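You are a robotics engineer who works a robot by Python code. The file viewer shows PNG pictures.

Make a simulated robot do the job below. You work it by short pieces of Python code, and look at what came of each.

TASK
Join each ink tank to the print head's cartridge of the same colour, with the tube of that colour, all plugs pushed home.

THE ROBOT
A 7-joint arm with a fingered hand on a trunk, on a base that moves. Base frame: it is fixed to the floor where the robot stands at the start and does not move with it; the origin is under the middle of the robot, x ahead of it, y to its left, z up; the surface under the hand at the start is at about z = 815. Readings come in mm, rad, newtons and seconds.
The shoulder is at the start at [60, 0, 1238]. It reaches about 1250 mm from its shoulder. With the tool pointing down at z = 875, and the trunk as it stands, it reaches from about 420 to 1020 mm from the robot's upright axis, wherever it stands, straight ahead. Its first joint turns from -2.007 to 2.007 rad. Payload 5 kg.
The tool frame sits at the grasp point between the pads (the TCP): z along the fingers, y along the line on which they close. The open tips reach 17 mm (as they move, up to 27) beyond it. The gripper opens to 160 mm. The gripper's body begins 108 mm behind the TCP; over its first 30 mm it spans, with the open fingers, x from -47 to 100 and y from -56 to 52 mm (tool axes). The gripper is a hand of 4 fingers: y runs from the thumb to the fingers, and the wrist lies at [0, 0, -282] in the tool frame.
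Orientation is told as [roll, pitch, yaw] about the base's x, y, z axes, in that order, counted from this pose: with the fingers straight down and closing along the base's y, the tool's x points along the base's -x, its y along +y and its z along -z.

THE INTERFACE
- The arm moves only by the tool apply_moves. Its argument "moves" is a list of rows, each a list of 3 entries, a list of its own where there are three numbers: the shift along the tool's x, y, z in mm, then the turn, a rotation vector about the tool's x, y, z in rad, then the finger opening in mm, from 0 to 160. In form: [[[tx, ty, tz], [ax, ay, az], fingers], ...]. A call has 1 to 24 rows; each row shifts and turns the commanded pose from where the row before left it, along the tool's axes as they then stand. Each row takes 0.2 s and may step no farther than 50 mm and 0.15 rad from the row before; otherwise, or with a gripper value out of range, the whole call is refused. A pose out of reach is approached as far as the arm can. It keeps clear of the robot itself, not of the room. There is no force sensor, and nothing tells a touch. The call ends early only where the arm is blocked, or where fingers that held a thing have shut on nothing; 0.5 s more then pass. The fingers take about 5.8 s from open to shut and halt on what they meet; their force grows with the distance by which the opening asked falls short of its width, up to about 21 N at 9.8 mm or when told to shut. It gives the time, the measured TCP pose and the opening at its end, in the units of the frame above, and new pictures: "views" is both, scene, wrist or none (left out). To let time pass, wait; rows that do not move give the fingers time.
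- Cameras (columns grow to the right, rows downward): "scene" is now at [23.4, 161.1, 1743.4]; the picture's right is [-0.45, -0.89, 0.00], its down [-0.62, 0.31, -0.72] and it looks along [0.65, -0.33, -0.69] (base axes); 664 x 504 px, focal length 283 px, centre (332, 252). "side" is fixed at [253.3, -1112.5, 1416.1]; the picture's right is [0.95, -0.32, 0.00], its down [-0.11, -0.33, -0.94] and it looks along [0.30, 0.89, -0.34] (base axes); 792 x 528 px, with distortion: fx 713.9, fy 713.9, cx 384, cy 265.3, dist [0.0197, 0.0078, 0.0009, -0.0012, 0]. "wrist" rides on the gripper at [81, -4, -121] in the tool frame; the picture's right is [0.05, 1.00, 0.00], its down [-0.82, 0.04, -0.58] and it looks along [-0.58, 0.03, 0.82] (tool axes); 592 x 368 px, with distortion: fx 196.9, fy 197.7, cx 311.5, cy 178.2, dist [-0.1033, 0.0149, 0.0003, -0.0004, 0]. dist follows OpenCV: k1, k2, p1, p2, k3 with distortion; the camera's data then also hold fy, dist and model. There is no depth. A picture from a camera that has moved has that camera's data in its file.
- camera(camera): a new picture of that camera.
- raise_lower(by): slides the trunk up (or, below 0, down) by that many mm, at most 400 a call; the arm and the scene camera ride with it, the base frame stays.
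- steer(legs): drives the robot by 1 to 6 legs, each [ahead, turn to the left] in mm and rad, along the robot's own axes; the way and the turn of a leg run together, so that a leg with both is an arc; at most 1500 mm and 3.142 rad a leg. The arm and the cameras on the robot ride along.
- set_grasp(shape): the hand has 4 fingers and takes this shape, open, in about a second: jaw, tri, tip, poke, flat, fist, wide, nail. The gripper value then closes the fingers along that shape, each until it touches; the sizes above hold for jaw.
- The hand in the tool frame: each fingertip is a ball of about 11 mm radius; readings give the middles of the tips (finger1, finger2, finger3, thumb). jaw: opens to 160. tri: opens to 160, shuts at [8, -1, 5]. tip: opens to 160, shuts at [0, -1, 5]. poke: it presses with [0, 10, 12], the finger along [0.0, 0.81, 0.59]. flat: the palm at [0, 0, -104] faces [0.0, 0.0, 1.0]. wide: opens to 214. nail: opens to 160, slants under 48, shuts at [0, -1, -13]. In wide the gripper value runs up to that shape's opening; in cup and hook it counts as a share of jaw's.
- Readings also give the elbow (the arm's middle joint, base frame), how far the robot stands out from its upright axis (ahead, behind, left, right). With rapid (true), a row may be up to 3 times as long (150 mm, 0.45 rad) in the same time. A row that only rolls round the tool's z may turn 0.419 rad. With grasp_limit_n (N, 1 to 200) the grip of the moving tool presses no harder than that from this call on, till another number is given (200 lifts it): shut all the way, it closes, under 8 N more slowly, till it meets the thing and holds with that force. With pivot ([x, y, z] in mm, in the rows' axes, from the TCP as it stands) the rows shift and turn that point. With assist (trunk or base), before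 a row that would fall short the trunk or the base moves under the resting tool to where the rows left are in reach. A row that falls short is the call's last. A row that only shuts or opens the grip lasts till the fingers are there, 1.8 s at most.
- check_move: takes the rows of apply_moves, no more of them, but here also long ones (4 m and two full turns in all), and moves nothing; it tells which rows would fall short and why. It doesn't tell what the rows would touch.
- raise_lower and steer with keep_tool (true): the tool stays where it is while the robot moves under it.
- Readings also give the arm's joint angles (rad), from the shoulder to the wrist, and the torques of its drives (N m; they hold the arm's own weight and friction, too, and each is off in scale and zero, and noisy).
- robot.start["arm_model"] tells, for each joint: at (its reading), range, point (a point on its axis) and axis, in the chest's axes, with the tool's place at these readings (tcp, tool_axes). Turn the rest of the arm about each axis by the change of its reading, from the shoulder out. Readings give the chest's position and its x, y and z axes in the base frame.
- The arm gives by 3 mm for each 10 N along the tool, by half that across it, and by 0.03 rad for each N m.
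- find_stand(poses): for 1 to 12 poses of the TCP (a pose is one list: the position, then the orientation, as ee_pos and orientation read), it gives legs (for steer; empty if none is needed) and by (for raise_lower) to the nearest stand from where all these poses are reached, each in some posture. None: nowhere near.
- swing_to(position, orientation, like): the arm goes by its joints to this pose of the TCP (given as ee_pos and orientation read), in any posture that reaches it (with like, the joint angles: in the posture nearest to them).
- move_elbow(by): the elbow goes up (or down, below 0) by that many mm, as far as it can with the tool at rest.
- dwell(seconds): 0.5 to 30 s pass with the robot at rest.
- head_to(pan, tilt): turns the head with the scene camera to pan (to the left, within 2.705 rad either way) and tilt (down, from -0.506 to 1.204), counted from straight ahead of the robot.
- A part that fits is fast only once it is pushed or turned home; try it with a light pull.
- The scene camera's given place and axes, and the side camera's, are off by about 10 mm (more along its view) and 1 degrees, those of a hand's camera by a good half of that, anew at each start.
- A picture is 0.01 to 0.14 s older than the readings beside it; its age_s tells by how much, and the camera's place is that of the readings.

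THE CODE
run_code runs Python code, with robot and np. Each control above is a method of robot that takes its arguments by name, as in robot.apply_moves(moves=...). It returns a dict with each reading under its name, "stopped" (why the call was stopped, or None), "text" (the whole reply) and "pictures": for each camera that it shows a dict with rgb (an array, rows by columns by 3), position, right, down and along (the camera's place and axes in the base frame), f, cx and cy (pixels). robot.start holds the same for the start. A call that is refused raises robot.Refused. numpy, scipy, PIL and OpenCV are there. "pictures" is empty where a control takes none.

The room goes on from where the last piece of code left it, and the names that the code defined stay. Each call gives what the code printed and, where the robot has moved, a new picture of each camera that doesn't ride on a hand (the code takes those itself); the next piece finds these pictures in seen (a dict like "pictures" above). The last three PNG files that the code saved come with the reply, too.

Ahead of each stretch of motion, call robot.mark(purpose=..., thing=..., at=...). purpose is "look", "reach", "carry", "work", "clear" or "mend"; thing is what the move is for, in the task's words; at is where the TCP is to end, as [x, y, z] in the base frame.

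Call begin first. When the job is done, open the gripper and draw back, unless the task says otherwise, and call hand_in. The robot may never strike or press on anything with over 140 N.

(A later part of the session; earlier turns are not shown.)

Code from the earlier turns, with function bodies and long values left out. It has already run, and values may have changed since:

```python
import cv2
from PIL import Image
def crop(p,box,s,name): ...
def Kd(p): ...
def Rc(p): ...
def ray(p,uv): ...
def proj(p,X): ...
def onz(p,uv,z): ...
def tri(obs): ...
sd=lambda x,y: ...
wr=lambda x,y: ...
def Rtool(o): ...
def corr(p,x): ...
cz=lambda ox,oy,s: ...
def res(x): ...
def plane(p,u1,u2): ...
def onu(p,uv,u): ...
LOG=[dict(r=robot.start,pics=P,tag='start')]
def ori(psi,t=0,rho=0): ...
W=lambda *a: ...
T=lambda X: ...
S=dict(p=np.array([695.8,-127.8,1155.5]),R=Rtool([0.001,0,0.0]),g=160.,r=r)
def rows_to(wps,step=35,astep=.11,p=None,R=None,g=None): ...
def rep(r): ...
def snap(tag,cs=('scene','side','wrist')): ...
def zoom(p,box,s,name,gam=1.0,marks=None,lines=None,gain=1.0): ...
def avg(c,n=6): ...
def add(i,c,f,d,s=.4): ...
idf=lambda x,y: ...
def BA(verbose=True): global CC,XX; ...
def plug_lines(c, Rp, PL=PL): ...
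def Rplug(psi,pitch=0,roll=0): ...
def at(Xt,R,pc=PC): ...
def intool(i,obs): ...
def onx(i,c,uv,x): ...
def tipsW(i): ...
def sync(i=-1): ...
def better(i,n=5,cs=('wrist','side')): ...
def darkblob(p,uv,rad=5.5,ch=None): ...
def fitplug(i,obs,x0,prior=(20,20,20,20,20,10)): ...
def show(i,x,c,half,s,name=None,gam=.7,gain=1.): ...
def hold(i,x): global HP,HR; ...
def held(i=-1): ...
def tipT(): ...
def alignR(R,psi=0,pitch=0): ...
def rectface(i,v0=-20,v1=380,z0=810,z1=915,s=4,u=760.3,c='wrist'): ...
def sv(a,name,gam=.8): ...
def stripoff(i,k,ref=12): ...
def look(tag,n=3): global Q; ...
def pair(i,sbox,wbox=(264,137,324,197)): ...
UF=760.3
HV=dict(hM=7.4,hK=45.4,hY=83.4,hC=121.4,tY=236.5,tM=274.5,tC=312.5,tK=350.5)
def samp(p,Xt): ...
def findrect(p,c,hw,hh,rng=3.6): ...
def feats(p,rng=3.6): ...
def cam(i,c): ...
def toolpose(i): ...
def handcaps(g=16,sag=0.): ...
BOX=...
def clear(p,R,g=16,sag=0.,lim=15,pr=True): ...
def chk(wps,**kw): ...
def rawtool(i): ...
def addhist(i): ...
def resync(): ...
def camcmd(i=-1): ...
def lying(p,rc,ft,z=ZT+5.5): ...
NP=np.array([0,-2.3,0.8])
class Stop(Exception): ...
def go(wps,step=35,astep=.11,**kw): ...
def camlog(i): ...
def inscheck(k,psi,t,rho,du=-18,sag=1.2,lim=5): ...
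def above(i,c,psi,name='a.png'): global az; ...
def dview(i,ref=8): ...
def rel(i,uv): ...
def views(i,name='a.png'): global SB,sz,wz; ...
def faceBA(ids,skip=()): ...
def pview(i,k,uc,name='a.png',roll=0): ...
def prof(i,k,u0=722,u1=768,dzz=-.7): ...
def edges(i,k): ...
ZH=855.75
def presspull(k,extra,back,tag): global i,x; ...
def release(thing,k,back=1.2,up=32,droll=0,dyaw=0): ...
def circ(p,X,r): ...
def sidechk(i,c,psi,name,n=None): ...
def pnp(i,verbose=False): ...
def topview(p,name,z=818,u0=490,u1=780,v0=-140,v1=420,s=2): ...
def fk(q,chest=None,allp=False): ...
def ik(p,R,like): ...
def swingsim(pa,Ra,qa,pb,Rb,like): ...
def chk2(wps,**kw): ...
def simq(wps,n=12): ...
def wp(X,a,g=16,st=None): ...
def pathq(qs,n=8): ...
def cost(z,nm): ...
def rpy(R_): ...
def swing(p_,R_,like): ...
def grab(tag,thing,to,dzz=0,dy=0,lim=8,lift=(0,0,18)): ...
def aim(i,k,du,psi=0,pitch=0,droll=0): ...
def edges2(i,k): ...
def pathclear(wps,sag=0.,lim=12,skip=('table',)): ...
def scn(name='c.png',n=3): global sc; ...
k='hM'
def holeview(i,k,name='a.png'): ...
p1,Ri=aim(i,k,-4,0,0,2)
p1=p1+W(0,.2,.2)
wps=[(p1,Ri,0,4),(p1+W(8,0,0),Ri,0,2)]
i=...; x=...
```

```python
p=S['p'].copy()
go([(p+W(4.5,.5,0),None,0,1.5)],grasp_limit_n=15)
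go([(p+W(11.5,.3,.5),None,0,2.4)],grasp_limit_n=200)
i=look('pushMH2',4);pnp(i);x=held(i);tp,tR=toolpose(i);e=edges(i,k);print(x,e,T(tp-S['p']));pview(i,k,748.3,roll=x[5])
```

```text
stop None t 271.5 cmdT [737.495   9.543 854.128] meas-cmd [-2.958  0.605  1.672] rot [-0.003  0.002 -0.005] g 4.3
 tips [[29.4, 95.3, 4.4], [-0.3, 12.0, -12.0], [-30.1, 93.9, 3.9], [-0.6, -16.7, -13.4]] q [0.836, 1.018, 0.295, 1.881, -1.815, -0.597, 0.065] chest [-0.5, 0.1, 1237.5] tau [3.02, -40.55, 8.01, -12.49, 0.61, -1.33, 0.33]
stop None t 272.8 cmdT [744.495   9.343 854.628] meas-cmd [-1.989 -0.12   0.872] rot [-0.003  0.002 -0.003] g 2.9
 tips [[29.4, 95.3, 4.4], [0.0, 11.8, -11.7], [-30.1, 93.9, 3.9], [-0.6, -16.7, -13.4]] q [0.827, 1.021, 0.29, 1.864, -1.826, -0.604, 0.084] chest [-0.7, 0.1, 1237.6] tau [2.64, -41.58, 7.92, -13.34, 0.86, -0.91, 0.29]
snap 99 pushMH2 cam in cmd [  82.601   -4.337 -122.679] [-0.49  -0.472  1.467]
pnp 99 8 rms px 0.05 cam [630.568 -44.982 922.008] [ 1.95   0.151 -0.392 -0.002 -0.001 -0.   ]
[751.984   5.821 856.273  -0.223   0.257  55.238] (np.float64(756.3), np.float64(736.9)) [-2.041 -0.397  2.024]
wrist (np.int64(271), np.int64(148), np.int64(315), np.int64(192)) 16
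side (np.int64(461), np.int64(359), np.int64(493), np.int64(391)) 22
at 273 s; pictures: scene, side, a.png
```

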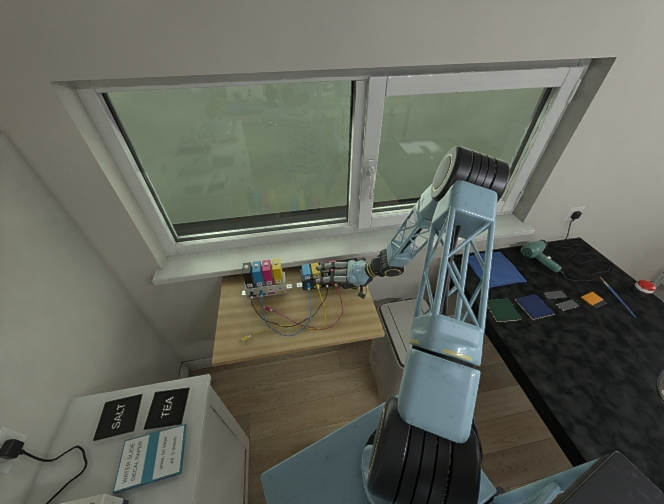

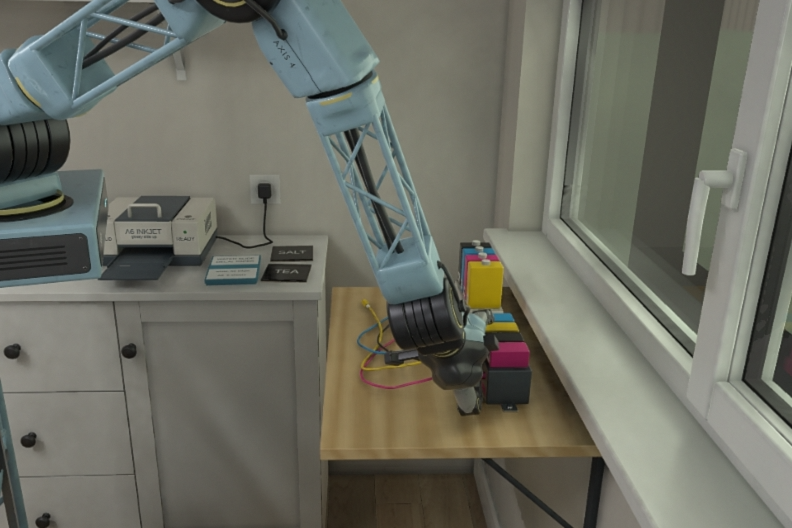

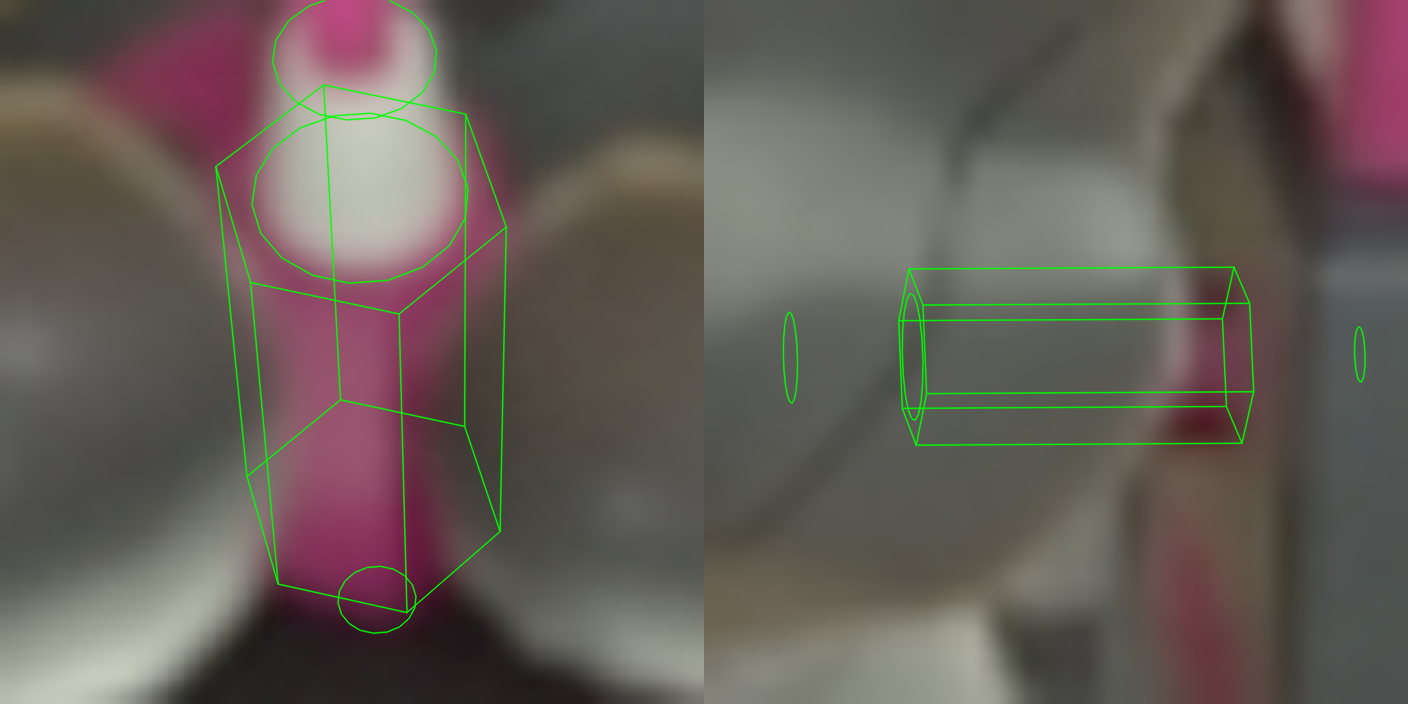

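```python
u_=T(-S['R'][:,2]);u_[0]=0;u_/=np.linalg.norm(u_);p=S['p']+W(.7*u_)
go([(p+W(3,0,0),None,0,1.6),(p+W(3,0,0),None,0),(p+W(-.8,0,0),None,0,2)])
x0=x;i=look('pullMH',6);pnp(i);x=held(i);tp,tR=toolpose(i);print(x,x[0]-x0[0],T(tp-S['p']));pview(i,k,748.3,roll=x[5]);clear(S['p']+W(1,0,0),S['R'],16,0)
```

```text
stop None t 274.0 cmdT [743.695   8.856 855.131] meas-cmd [-0.693  0.094  0.569] rot [-0.003  0.002 -0.005] g 2.6
 tips [[29.4, 95.3, 4.4], [0.0, 11.8, -11.7], [-30.1, 93.9, 3.9], [-0.3, -16.1, -12.2]] q [0.827, 1.021, 0.288, 1.862, -1.826, -0.606, 0.084] chest [-0.6, 0.2, 1237.5] tau [3.37, -42.71, 6.95, -13.16, 1.06, -0.92, 0.27]
snap 100 pullMH cam in cmd [  81.69    -4.439 -121.976] [-0.49  -0.471  1.468]
pnp 100 10 rms px 0.04 cam [630.743 -45.183 922.277] [ 2.098  0.051 -0.47  -0.002 -0.002  0.   ]
[752.146   5.551 856.467  -0.265   0.214  55.256] 0.16250903784077764 [-1.076 -0.173  1.723]
wrist (np.int64(272), np.int64(148), np.int64(316), np.int64(192)) 16
side (np.int64(461), np.int64(359), np.int64(493), np.int64(391)) 22
{'table:th1': 7.4, 'table:th0': 7.4, 'head:th0': 8.3, 'head:f20': 9.5, 'cart:f20': 12.7, 'cart:f21': 14.1}
at 274 s; pictures: scene, side, a.png
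```

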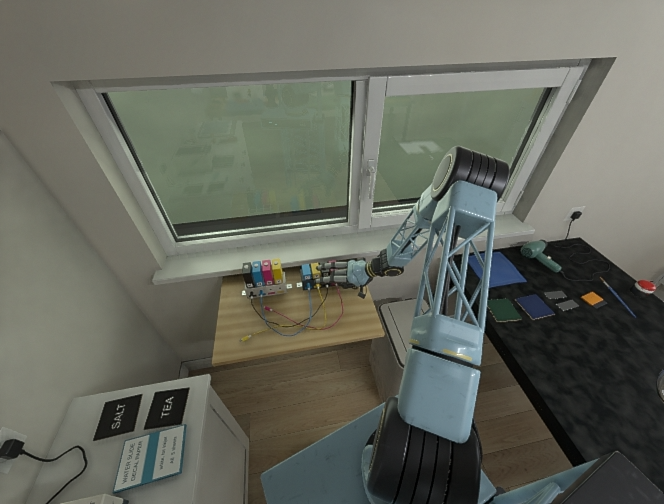

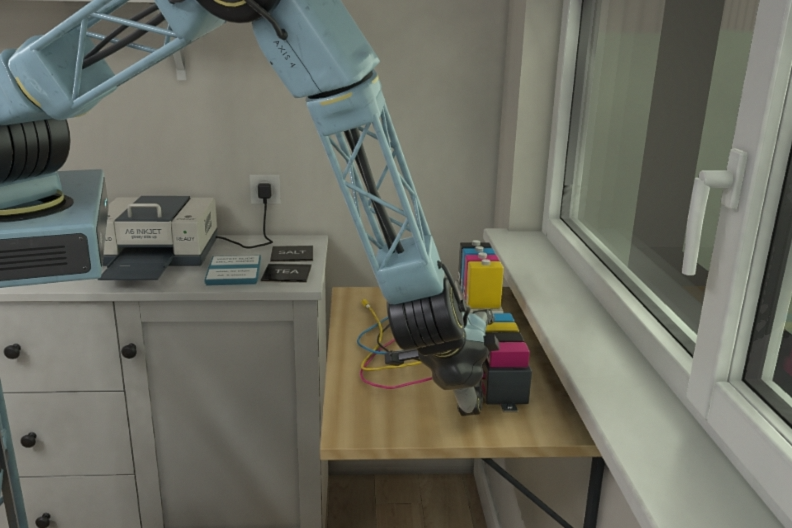

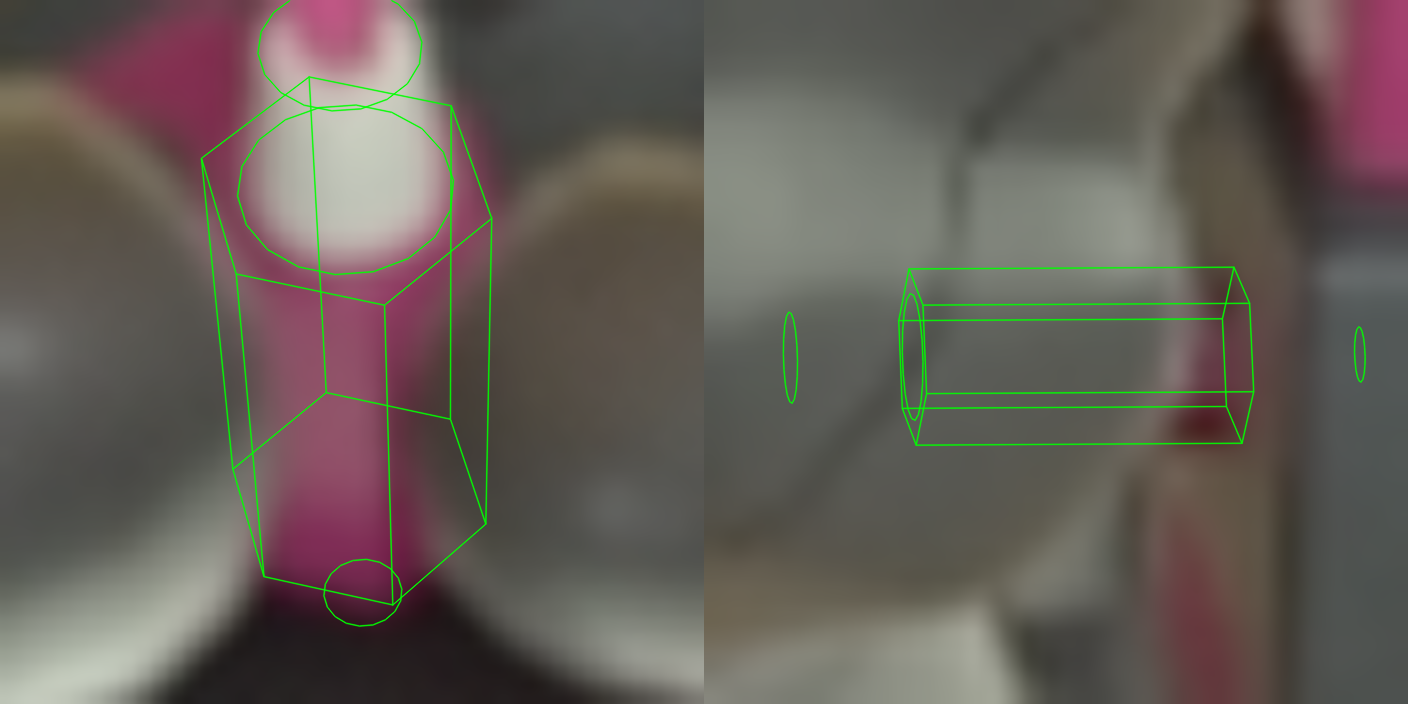

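```python
p=S['p'].copy()
go([(p+W(-2.8,0,0),None,0,1.5)])
x0=x;i=look('pullMH2',2);pnp(i);x=held(i);tp,tR=toolpose(i);print(x,x[0]-x0[0],T(tp-S['p']));pview(i,k,748.3,'c.png',roll=x[5])
if x[0]-x0[0]>-1.5:
    p=S['p']+W(.8,0,0)
    wps=[(p,None,16,.4),(p+W(u_*.8),None,16,.2),(p+W(u_*16+[-8,0,0]),None,16,8),(p+W(u_*26+[-48,0,12]),None,16,14)]
    if pathclear(wps,0,8)>2:
        robot.mark(purpose='clear',thing='magenta tube plug',at=list(wps[-1][0]))
        go(wps)
        i=look('relMH',10);addhist(i);pnp(i);print({kk:edges2(i,kk) for kk in ('hC','hY','hK','hM')});pview(i,'hM',748.3,roll=55)
        zoom(cam(i,'side'),(440,330,500,390),16,'b.png',.8,gain=1.4);scn()
```

```text
stop None t 274.6 cmdT [740.895   8.856 855.131] meas-cmd [1.914 0.039 0.769] rot [-0.003  0.002 -0.007] g 2.1
 tips [[29.4, 95.3, 4.4], [0.0, 11.8, -11.7], [-30.1, 93.9, 3.9], [-0.3, -16.1, -12.2]] q [0.827, 1.019, 0.29, 1.866, -1.82, -0.602, 0.079] chest [-0.1, -0.1, 1237.6] tau [4.28, -38.98, 7.09, -7.42, -0.49, -1.53, 0.33]
snap 101 pullMH2 cam in cmd [  79.078   -2.84  -120.044] [-0.491 -0.475  1.467]
pnp 101 9 rms px 0.05 cam [630.244 -44.873 922.507] [ 0.899  0.218 -1.647 -0.002 -0.002  0.001]
[751.841   5.477 856.759  -0.426   0.26   55.218] -0.3055395123866447 [ 1.427 -0.22   2.006]
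wrist (np.int64(271), np.int64(148), np.int64(315), np.int64(192)) 16
side (np.int64(461), np.int64(359), np.int64(493), np.int64(391)) 22
[742.   9. 855.] {'table:th1': 7.4, 'table:th0': 7.4}
[742.   8. 856.] {'table:th1': 7.5, 'table:th0': 7.5}
[734.  -2. 867.] {}
[694.  -9. 886.] {}
stop None t 278.7 cmdT [693.695  -9.233 885.806] meas-cmd [ 0.209  0.774 -1.006] rot [-0.003  0.002 -0.007] g 15.8
 tips [[29.9, 125.5, -14.9], [0.1, 18.2, -11.5], [-30.4, 125.1, -15.6], [-0.7, -20.1, -14.2]] q [0.897, 0.934, 0.295, 1.993, -1.812, -0.614, 0.021] chest [-0.2, -0.2, 1237.8] tau [4.14, -36.99, 7.32, -8.72, 0.17, -1.56, 0.44]
snap 102 relMH cam in cmd [  81.134   -3.655 -119.043] [-0.489 -0.475  1.469]
pnp 102 9 rms px 0.08 cam [582.003 -61.675 952.83 ] [ 2.38   0.992 -1.486 -0.001 -0.002 -0.001]
{'hC': [727.5, 736.2, 757.05], 'hY': [726.1, 735.25, 760.05], 'hK': [725.75, 735.7, 759.4], 'hM': [726.15, 735.8, 763.55]}
wrist (np.int64(267), np.int64(148), np.int64(311), np.int64(192)) 16
side (np.int64(461), np.int64(359), np.int64(493), np.int64(391)) 22
at 279 s; pictures: scene, side, a.png, b.png, c.png
```

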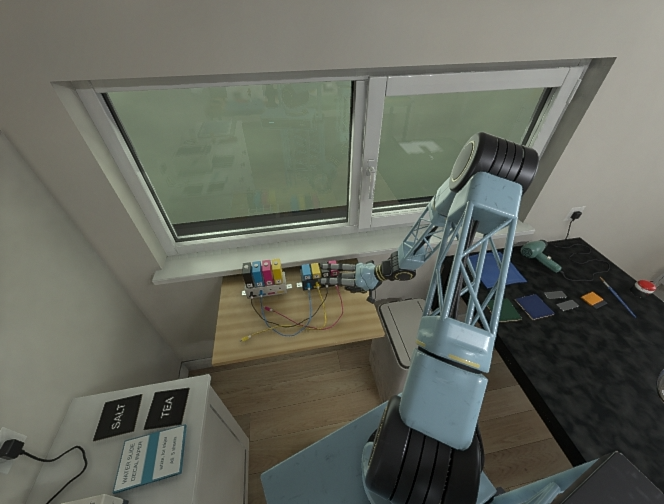

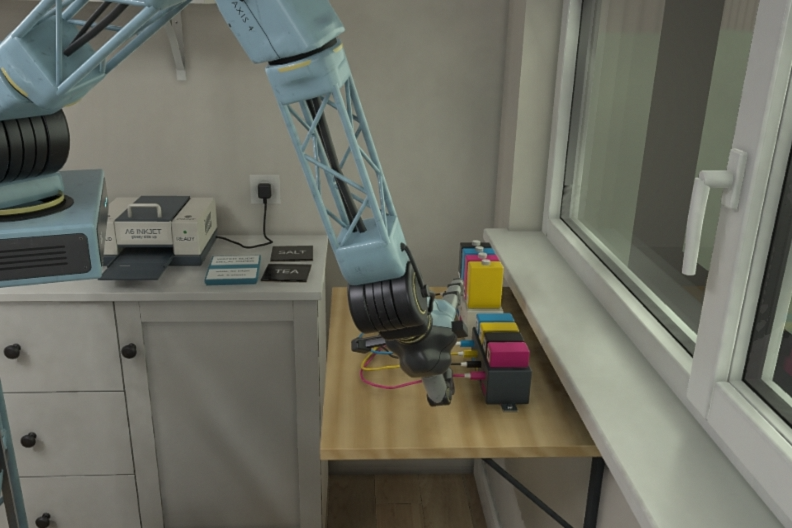

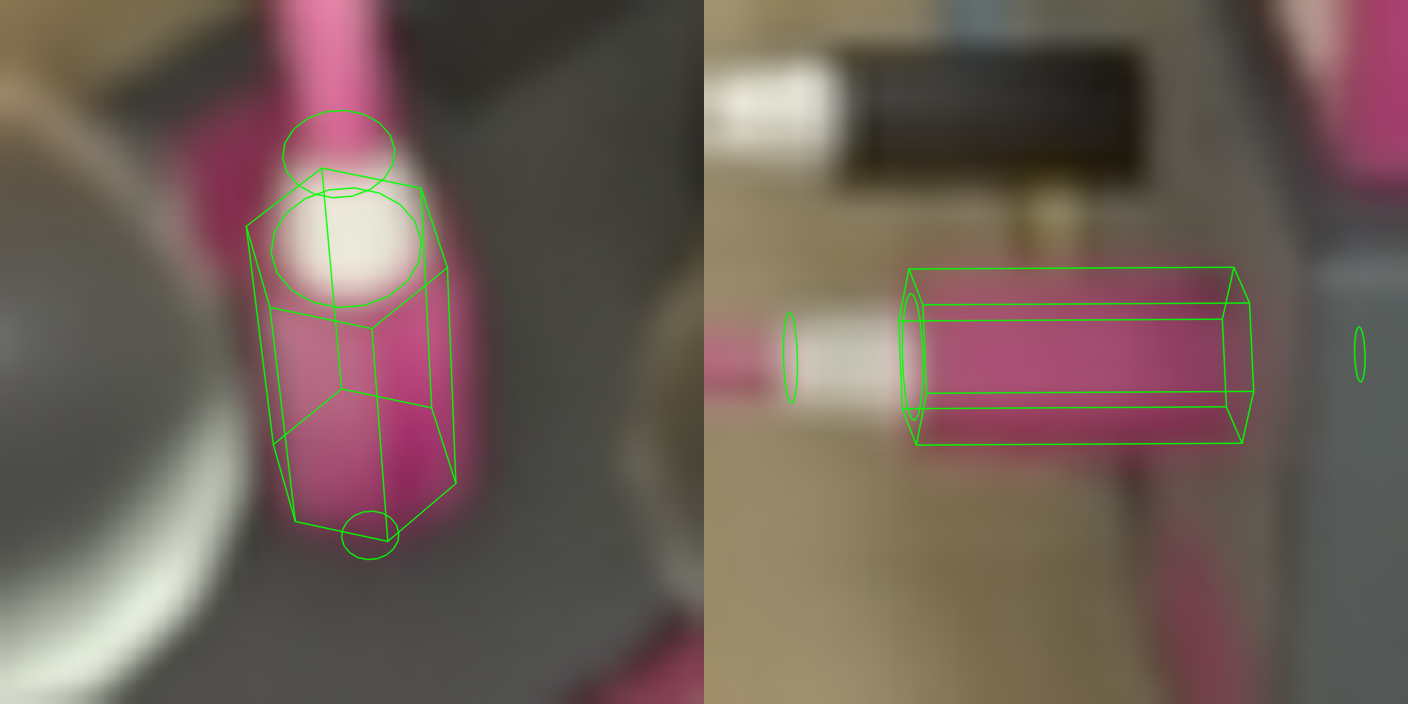

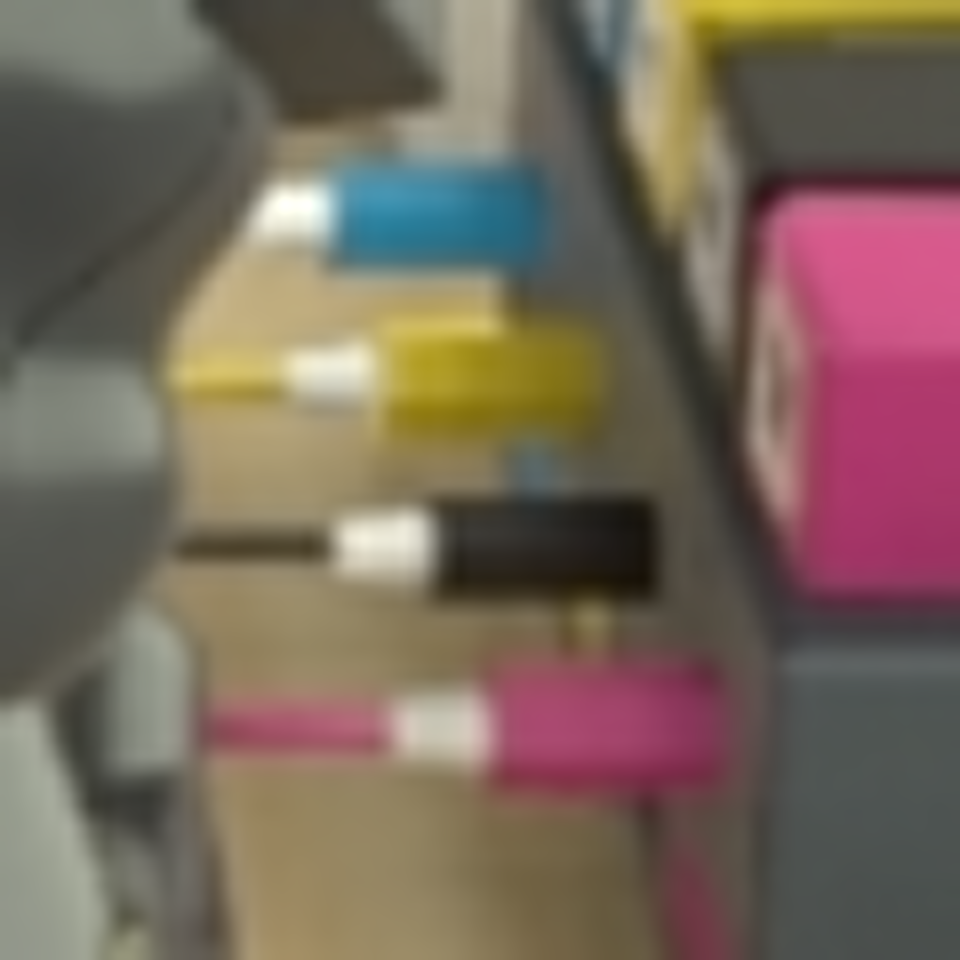

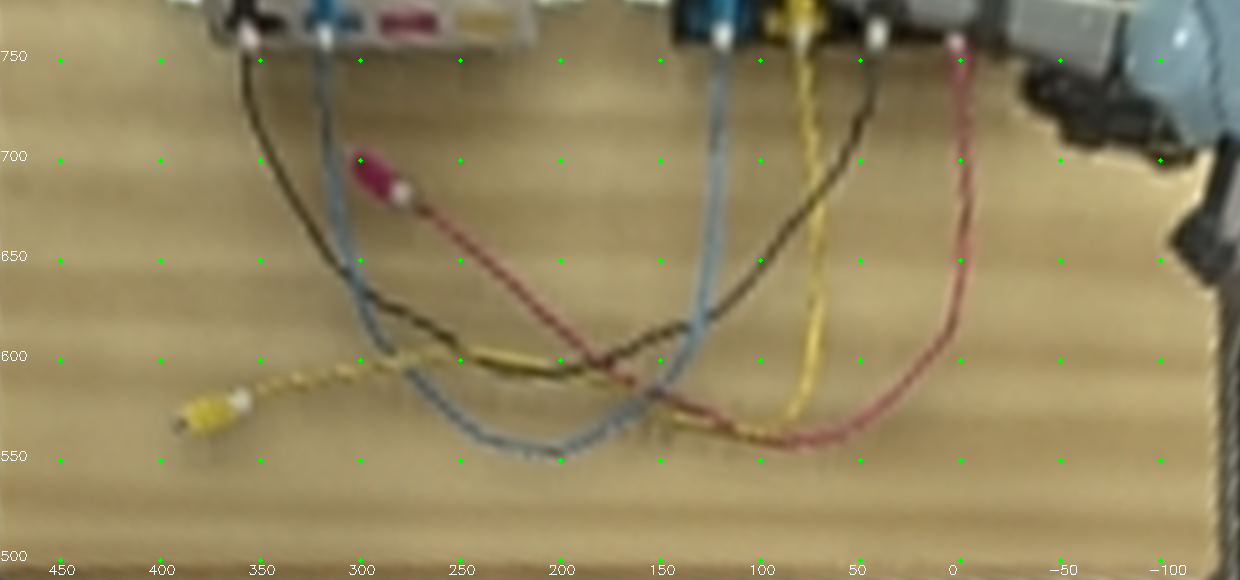

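```python
BOX['hMp']=([727,0,849.5],[760,13,862.5]);BOX['ahM']=([690,3,845],[727,10,858]);BOX.pop('mL',None)
c=np.array([693,292,821.]);psi=48;d=np.array([np.cos(np.radians(psi)),np.sin(np.radians(psi)),0]);R=ori(psi+14,33,6)
clear(at(c-10.5*d+[0,0,-3.4],R,NP),R,16,0,15)
wps=[wp([675,70,915],(8,34,30)),wp([665,190,905],(38,38,14)),(at(c-24*d+[0,0,36],R,NP),R,16,18)]
nxt=[(at(c-10.5*d+[0,0,-3.4],R,NP),R,16),wp([685,270,850],(50,35,10)),wp([710,275,853],(10,33,14)),wp([740,275,853],(12,33,14)),wp([690,280,890],(20,35,12)),wp([620,330,890],(70,40,6)),wp([577,368,850],(122,40,3)),wp([577,368,818],(122,40,3)),wp([600,330,880],(90,40,8)),wp([670,250,880],(35,40,14)),wp([740,237,853],(12,40,16))]
pathclear(wps,0,20);print(chk2(wps+nxt));simq(wps+nxt)
```

```text
{'table:th0': 0.2, 'table:th1': 0.3, 'table:f10': 1.3, 'table:f20': 4.4, 'table:f21': 11.8, 'hold:th2': 13.6, 'hold:th1': 13.6}
[674.  72. 917.] {}
[663. 191. 906.] {}
[675. 275. 858.] {}
every row is in reach
    [ 0.62  0.77  0.19  2.24 -1.05 -0.58 -0.69] 0.0
    [ 0.32  0.77  0.1   2.19 -1.1  -0.55 -0.99] 0.0
    [ 0.15  0.88  0.07  1.99 -1.51 -0.45 -0.87] 0.0
    [ 0.11  0.96  0.05  1.93 -1.44 -0.46 -0.93] 0.0
    [ 0.12  0.89  0.04  2.02 -1.24 -0.5  -0.92] 0.0
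    [-0.15  0.87 -0.11  2.08 -0.39 -0.46 -0.88] 0.0
    [-0.07  0.89 -0.05  2.   -0.46 -0.4  -0.89] 0.0
    [-0.09  0.79 -0.06  2.14 -0.5  -0.46 -0.99] 0.0
    [ 0.06  0.82  0.04  2.1  -1.36 -0.6  -1.09] 0.0
    [-0.08  0.99 -0.06  1.76 -2.17 -0.92 -1.04] 0.0
    [-0.06  1.05 -0.03  1.74 -2.17 -0.89 -1.05] 0.0
    [ 0.05  0.88 -0.    1.97 -1.84 -0.74 -0.92] 0.0
    [ 0.08  0.83 -0.02  2.18 -0.83 -0.65 -1.04] 0.0
    [-0.01  0.91 -0.06  2.08 -0.38 -0.62 -1.  ] 0.0
at 279 s; pictures: scene, side
```

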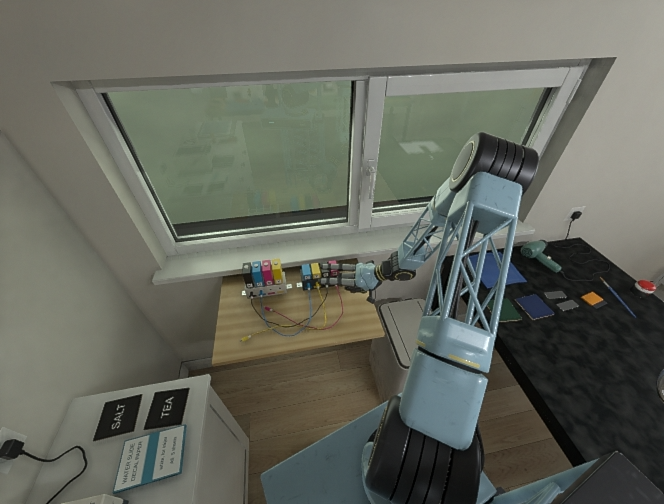

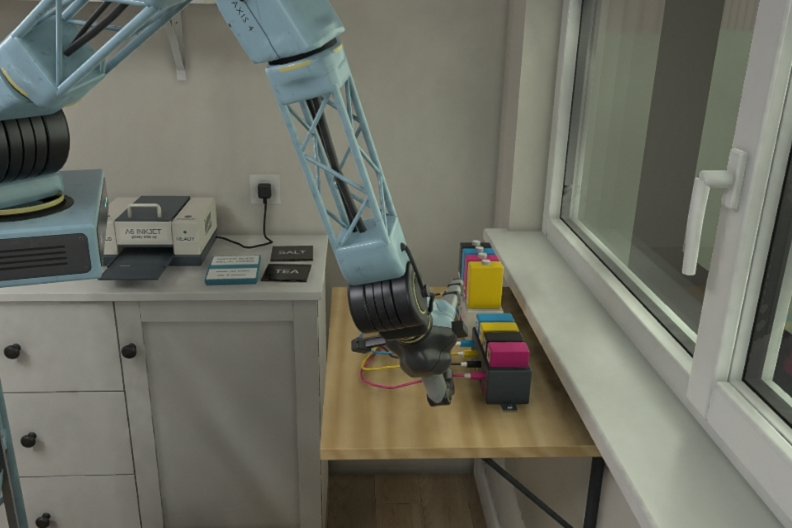

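```python
robot.mark(purpose='reach',thing='magenta tube far plug',at=list(at(c-10.5*d+[0,0,-3.4],R,NP)))
go(wps,astep=.13);i=look('above ML',4);addhist(i);resync();above(i,c,psi)
zoom(LOG[i]['pics']['wrist'],(0,0,592,368),2,'c.png',.8,gain=1.2);zoom(cam(i,'side'),(300,250,520,460),5,'b.png',.8,gain=1.2)
pnp(i,True);tp,tR=toolpose(i);print(T(tp-S['p']))
print({kk:edges2(i,kk) for kk in ('hC','hY','hK','hM')})
```

```text
stop None t 282.2 cmdT [674.779 274.821 857.908] meas-cmd [-0.572 -0.332 -0.708] rot [ 0.002  0.001 -0.001] g 15.8
 tips [[29.9, 125.5, -14.9], [0.1, 18.2, -11.5], [-30.4, 125.1, -15.6], [-0.7, -20.1, -14.2]] q [0.41, 0.925, 0.389, 1.99, -1.665, -0.227, -0.85] chest [-0.5, 0.0, 1237.4] tau [3.61, -37.03, 8.67, -10.75, 0.01, -0.95, 0.32]
snap 103 above ML cam in cmd [  81.615   -5.598 -122.273] [-0.494 -0.466  1.468]
resync [ 0.09  -0.028 -0.1  ] [ 0.  0. -0.] rms 0.72
pnp 103 4 rms px 0.02 cam [616.297 160.956 919.485] [-0.411  0.438 -0.368  0.001  0.002 -0.004]
{'stY': [-0.02, 0.03], 'ltM': [-0.03, -0.02], 'ltC': [0.02, -0.0], 'ltK': [0.03, -0.01]}
[ 0.654 -1.808  1.346]
{'hC': [726.05, 736.2, 757.2], 'hY': [726.1, 735.15, 760.25], 'hK': [725.8, 735.7, 759.35], 'hM': [726.15, 735.75, 759.65]}
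at 282 s; pictures: scene, side, a.png, c.png, b.png
```

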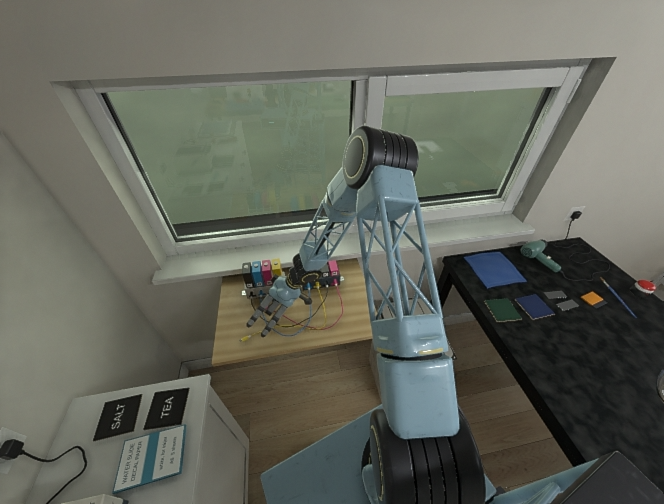

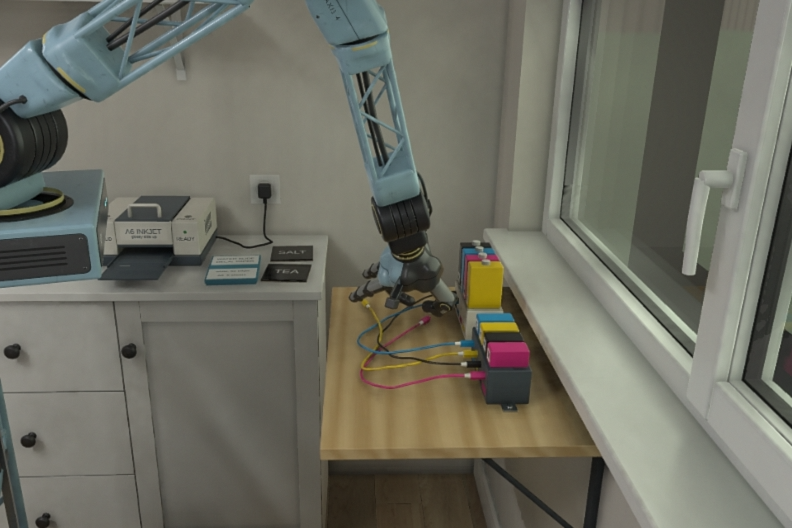

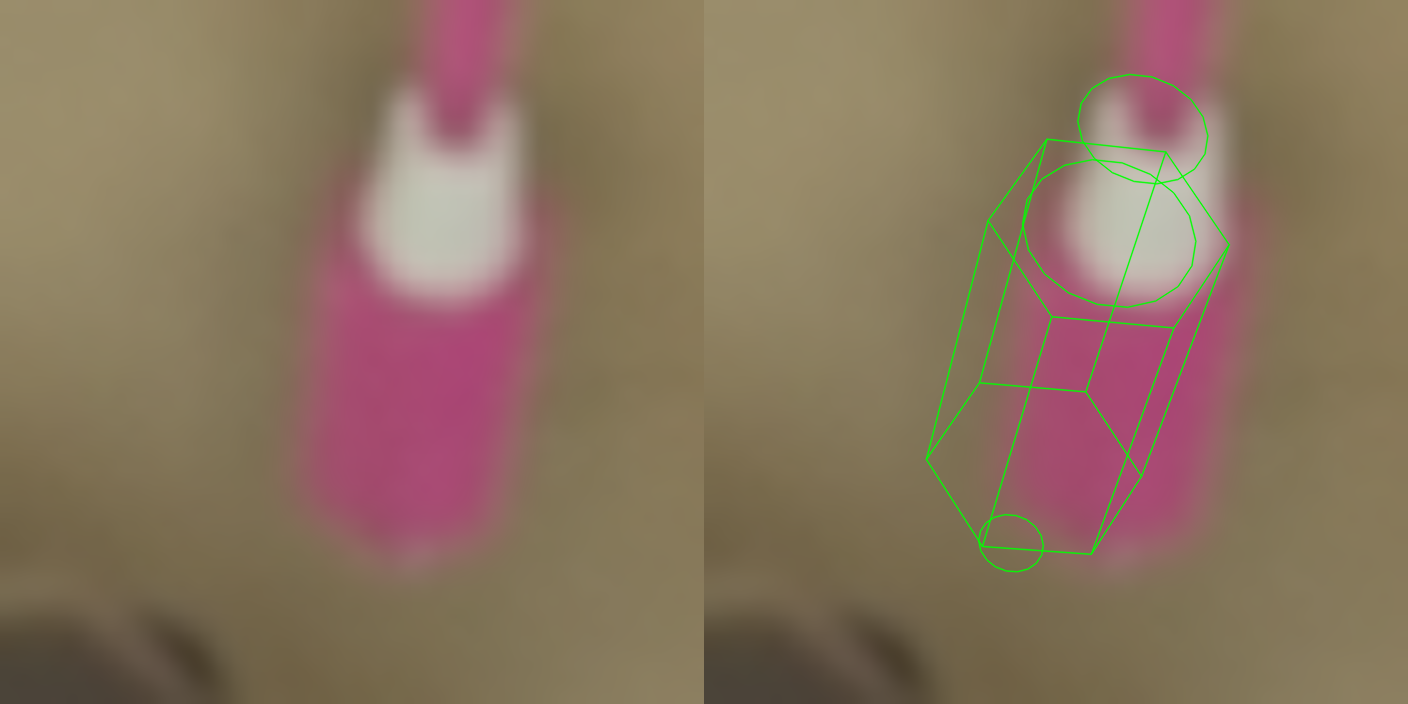

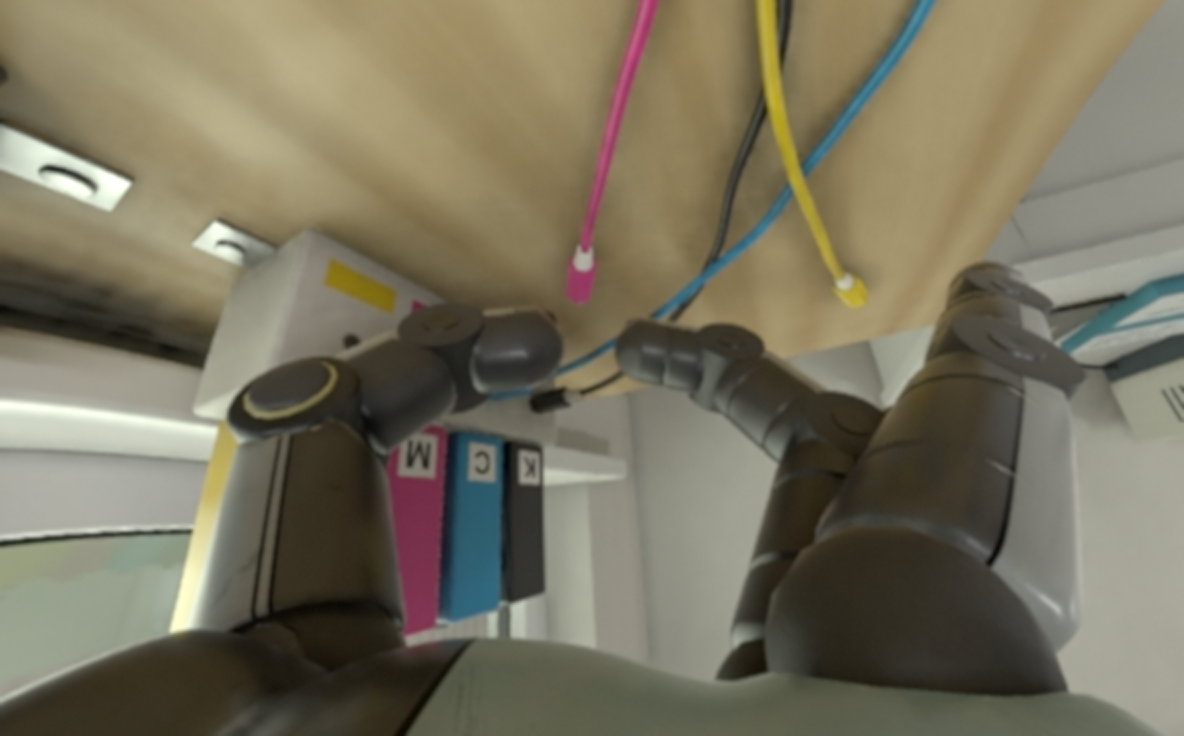

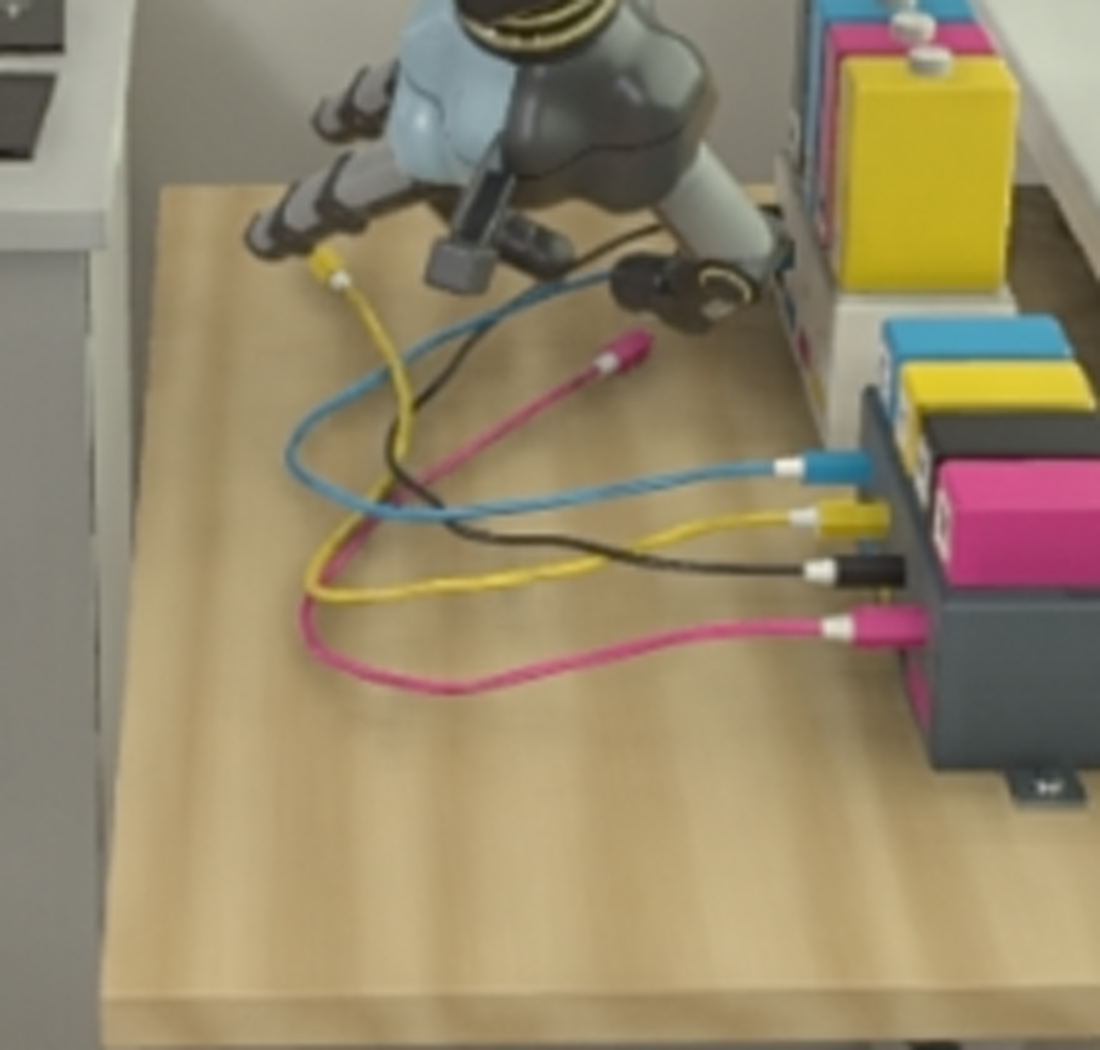

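```python
Q=better(i,10)
pA=camcmd(i);uvA=az(442,226);c,psi,d=lying(pA,uvA,az(403,553))
def stretch(p,box,s):
    a=p['rgb'][box[1]:box[3],box[0]:box[2]].astype(np.float32)@np.array([.299,.587,.114],np.float32);a=cv2.resize(a,None,fx=s,fy=s,interpolation=cv2.INTER_CUBIC)
    m=np.median(a[a.shape[0]//2:a.shape[0]//2+60,a.shape[1]//2-30:a.shape[1]//2+30]);return np.clip((a-m)*5+128,0,255).astype(np.uint8)
m=np.round(proj(pA,W(c))).astype(int);Image.fromarray(stretch(pA,(m[0]-22,m[1]-22,m[0]+22,m[1]+22),16)).save('a.png')
ps=cam(i,'side');sq=cz(300,250,5)
def tube3d(wpts,spts):
    sp=np.array([sq(*q) for q in spts]);sp=np.vstack([np.linspace(a,b,20) for a,b in zip(sp[:-1],sp[1:])]);out=[]
    for q in wpts:
        zs=np.arange(816,865,.5);X=np.array([onz(pA,wr(*q),z) for z in zs]);U=proj(ps,X);e=np.linalg.norm(U[:,None]-sp[None],axis=2).min(1);out.append(np.r_[T(X[e.argmin()]),e.min()].round(1))
    return np.array(out)
cy=tube3d([(585,360),(660,313),(712,271),(765,222),(802,178),(860,100)],[(610,275),(540,297),(485,322),(420,350),(385,375),(310,415),(292,455)]);print(cy)
bk=tube3d([(600,385),(680,312),(716,255),(733,180),(760,110)],[(660,228),(600,250),(545,285),(485,325),(450,370),(415,405),(390,440)]);print(bk)
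ye=tube3d([(838,273),(800,183),(772,90),(765,10)],[(345,287),(378,325),(400,375),(405,430),(390,480),(340,540)]);print(ye)
print(T(onz(pA,wr(847,286),821)),T(onz(ps,sq(336,277),821)),T(onz(ps,sq(312,253),826)))
```

```text
lying [690.456 293.54  821.   ] 53.43323940981518 24.806217598962796
[[684.1 283.4 864.5   2.9]
 [663.1 317.1 836.    0.1]
 [636.1 314.1 824.5   0.1]
 [610.2 296.7 821.    0.3]
 [594.4 285.2 816.    0.7]
 [576.1 260.1 816.    0.3]]
[[709.4 342.5 854.5   0.4]
 [658.3 334.8 829.    0.1]
 [632.5 309.8 820.    0.1]
 [617.2 269.1 821.    0.1]
 [604.4 250.3 816.5   0. ]]
[[581.7 352.1 822.    0.2]
 [597.4 274.1 827.    0.2]
 [600.7 243.  819.5   0.1]
 [600.1 219.1 824.    0.1]]
[576.192 371.176 821.   ] [577.043 367.975 821.   ] [567.151 381.831 826.   ]
at 282 s; pictures: a.png
```

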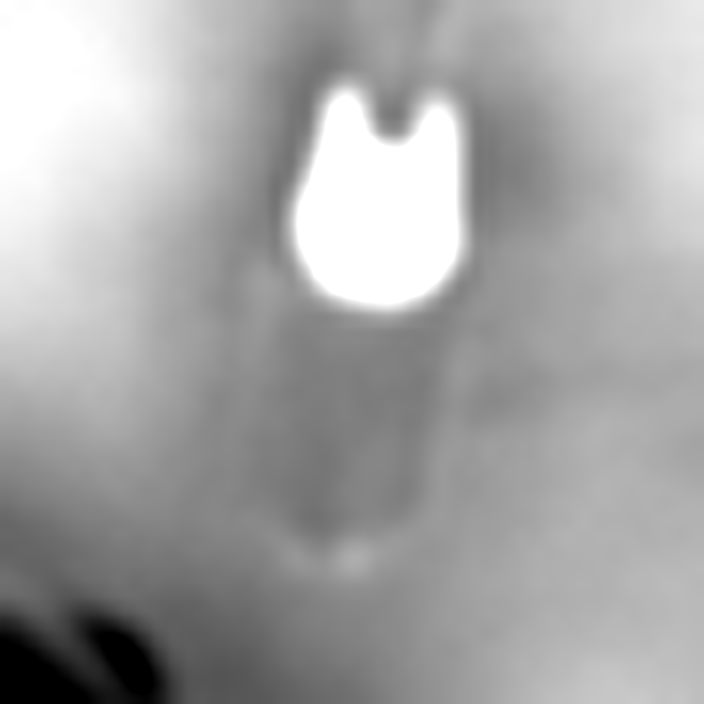

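```python
R=ori(psi+14,30,5.8)
wps=[(at(c-14*d+[0,0,11],R,NP),R,16,13),(at(c-9.5*d+[0,0,-2.7],R,NP),R,16,5)]
if pathclear(wps,0,14)>3:
    go(wps);i=look('down ML',3);dview(i,77)
    zoom(LOG[i]['pics']['wrist'],(0,0,592,368),2,'b.png',.8,gain=1.2)
```

```text
[680. 283. 833.] {'hold:th2': 11.0, 'hold:th1': 11.0}
[683. 286. 819.] {'table:th0': 1.4, 'table:th1': 1.7, 'table:f10': 3.3, 'table:f20': 5.4, 'hold:th2': 8.3, 'hold:th1': 8.3, 'table:f21': 12.9}
stop None t 283.9 cmdT [682.594 286.392 819.222] meas-cmd [ 0.757 -1.038  0.578] rot [-0.002 -0.001  0.005] g 15.8
 tips [[29.9, 125.5, -14.9], [0.1, 18.2, -11.5], [-30.4, 125.1, -15.6], [-0.7, -20.1, -14.2]] q [0.272, 0.976, 0.257, 1.89, -1.89, -0.3, -0.658] chest [-1.2, 0.5, 1236.4] tau [3.4, -39.42, 6.89, -11.27, 0.2, -0.67, 0.15]
snap 104 down ML cam in cmd [  80.774   -4.43  -122.455] [-0.491 -0.464  1.465]
at 284 s; pictures: scene, side, a.png, b.png
```

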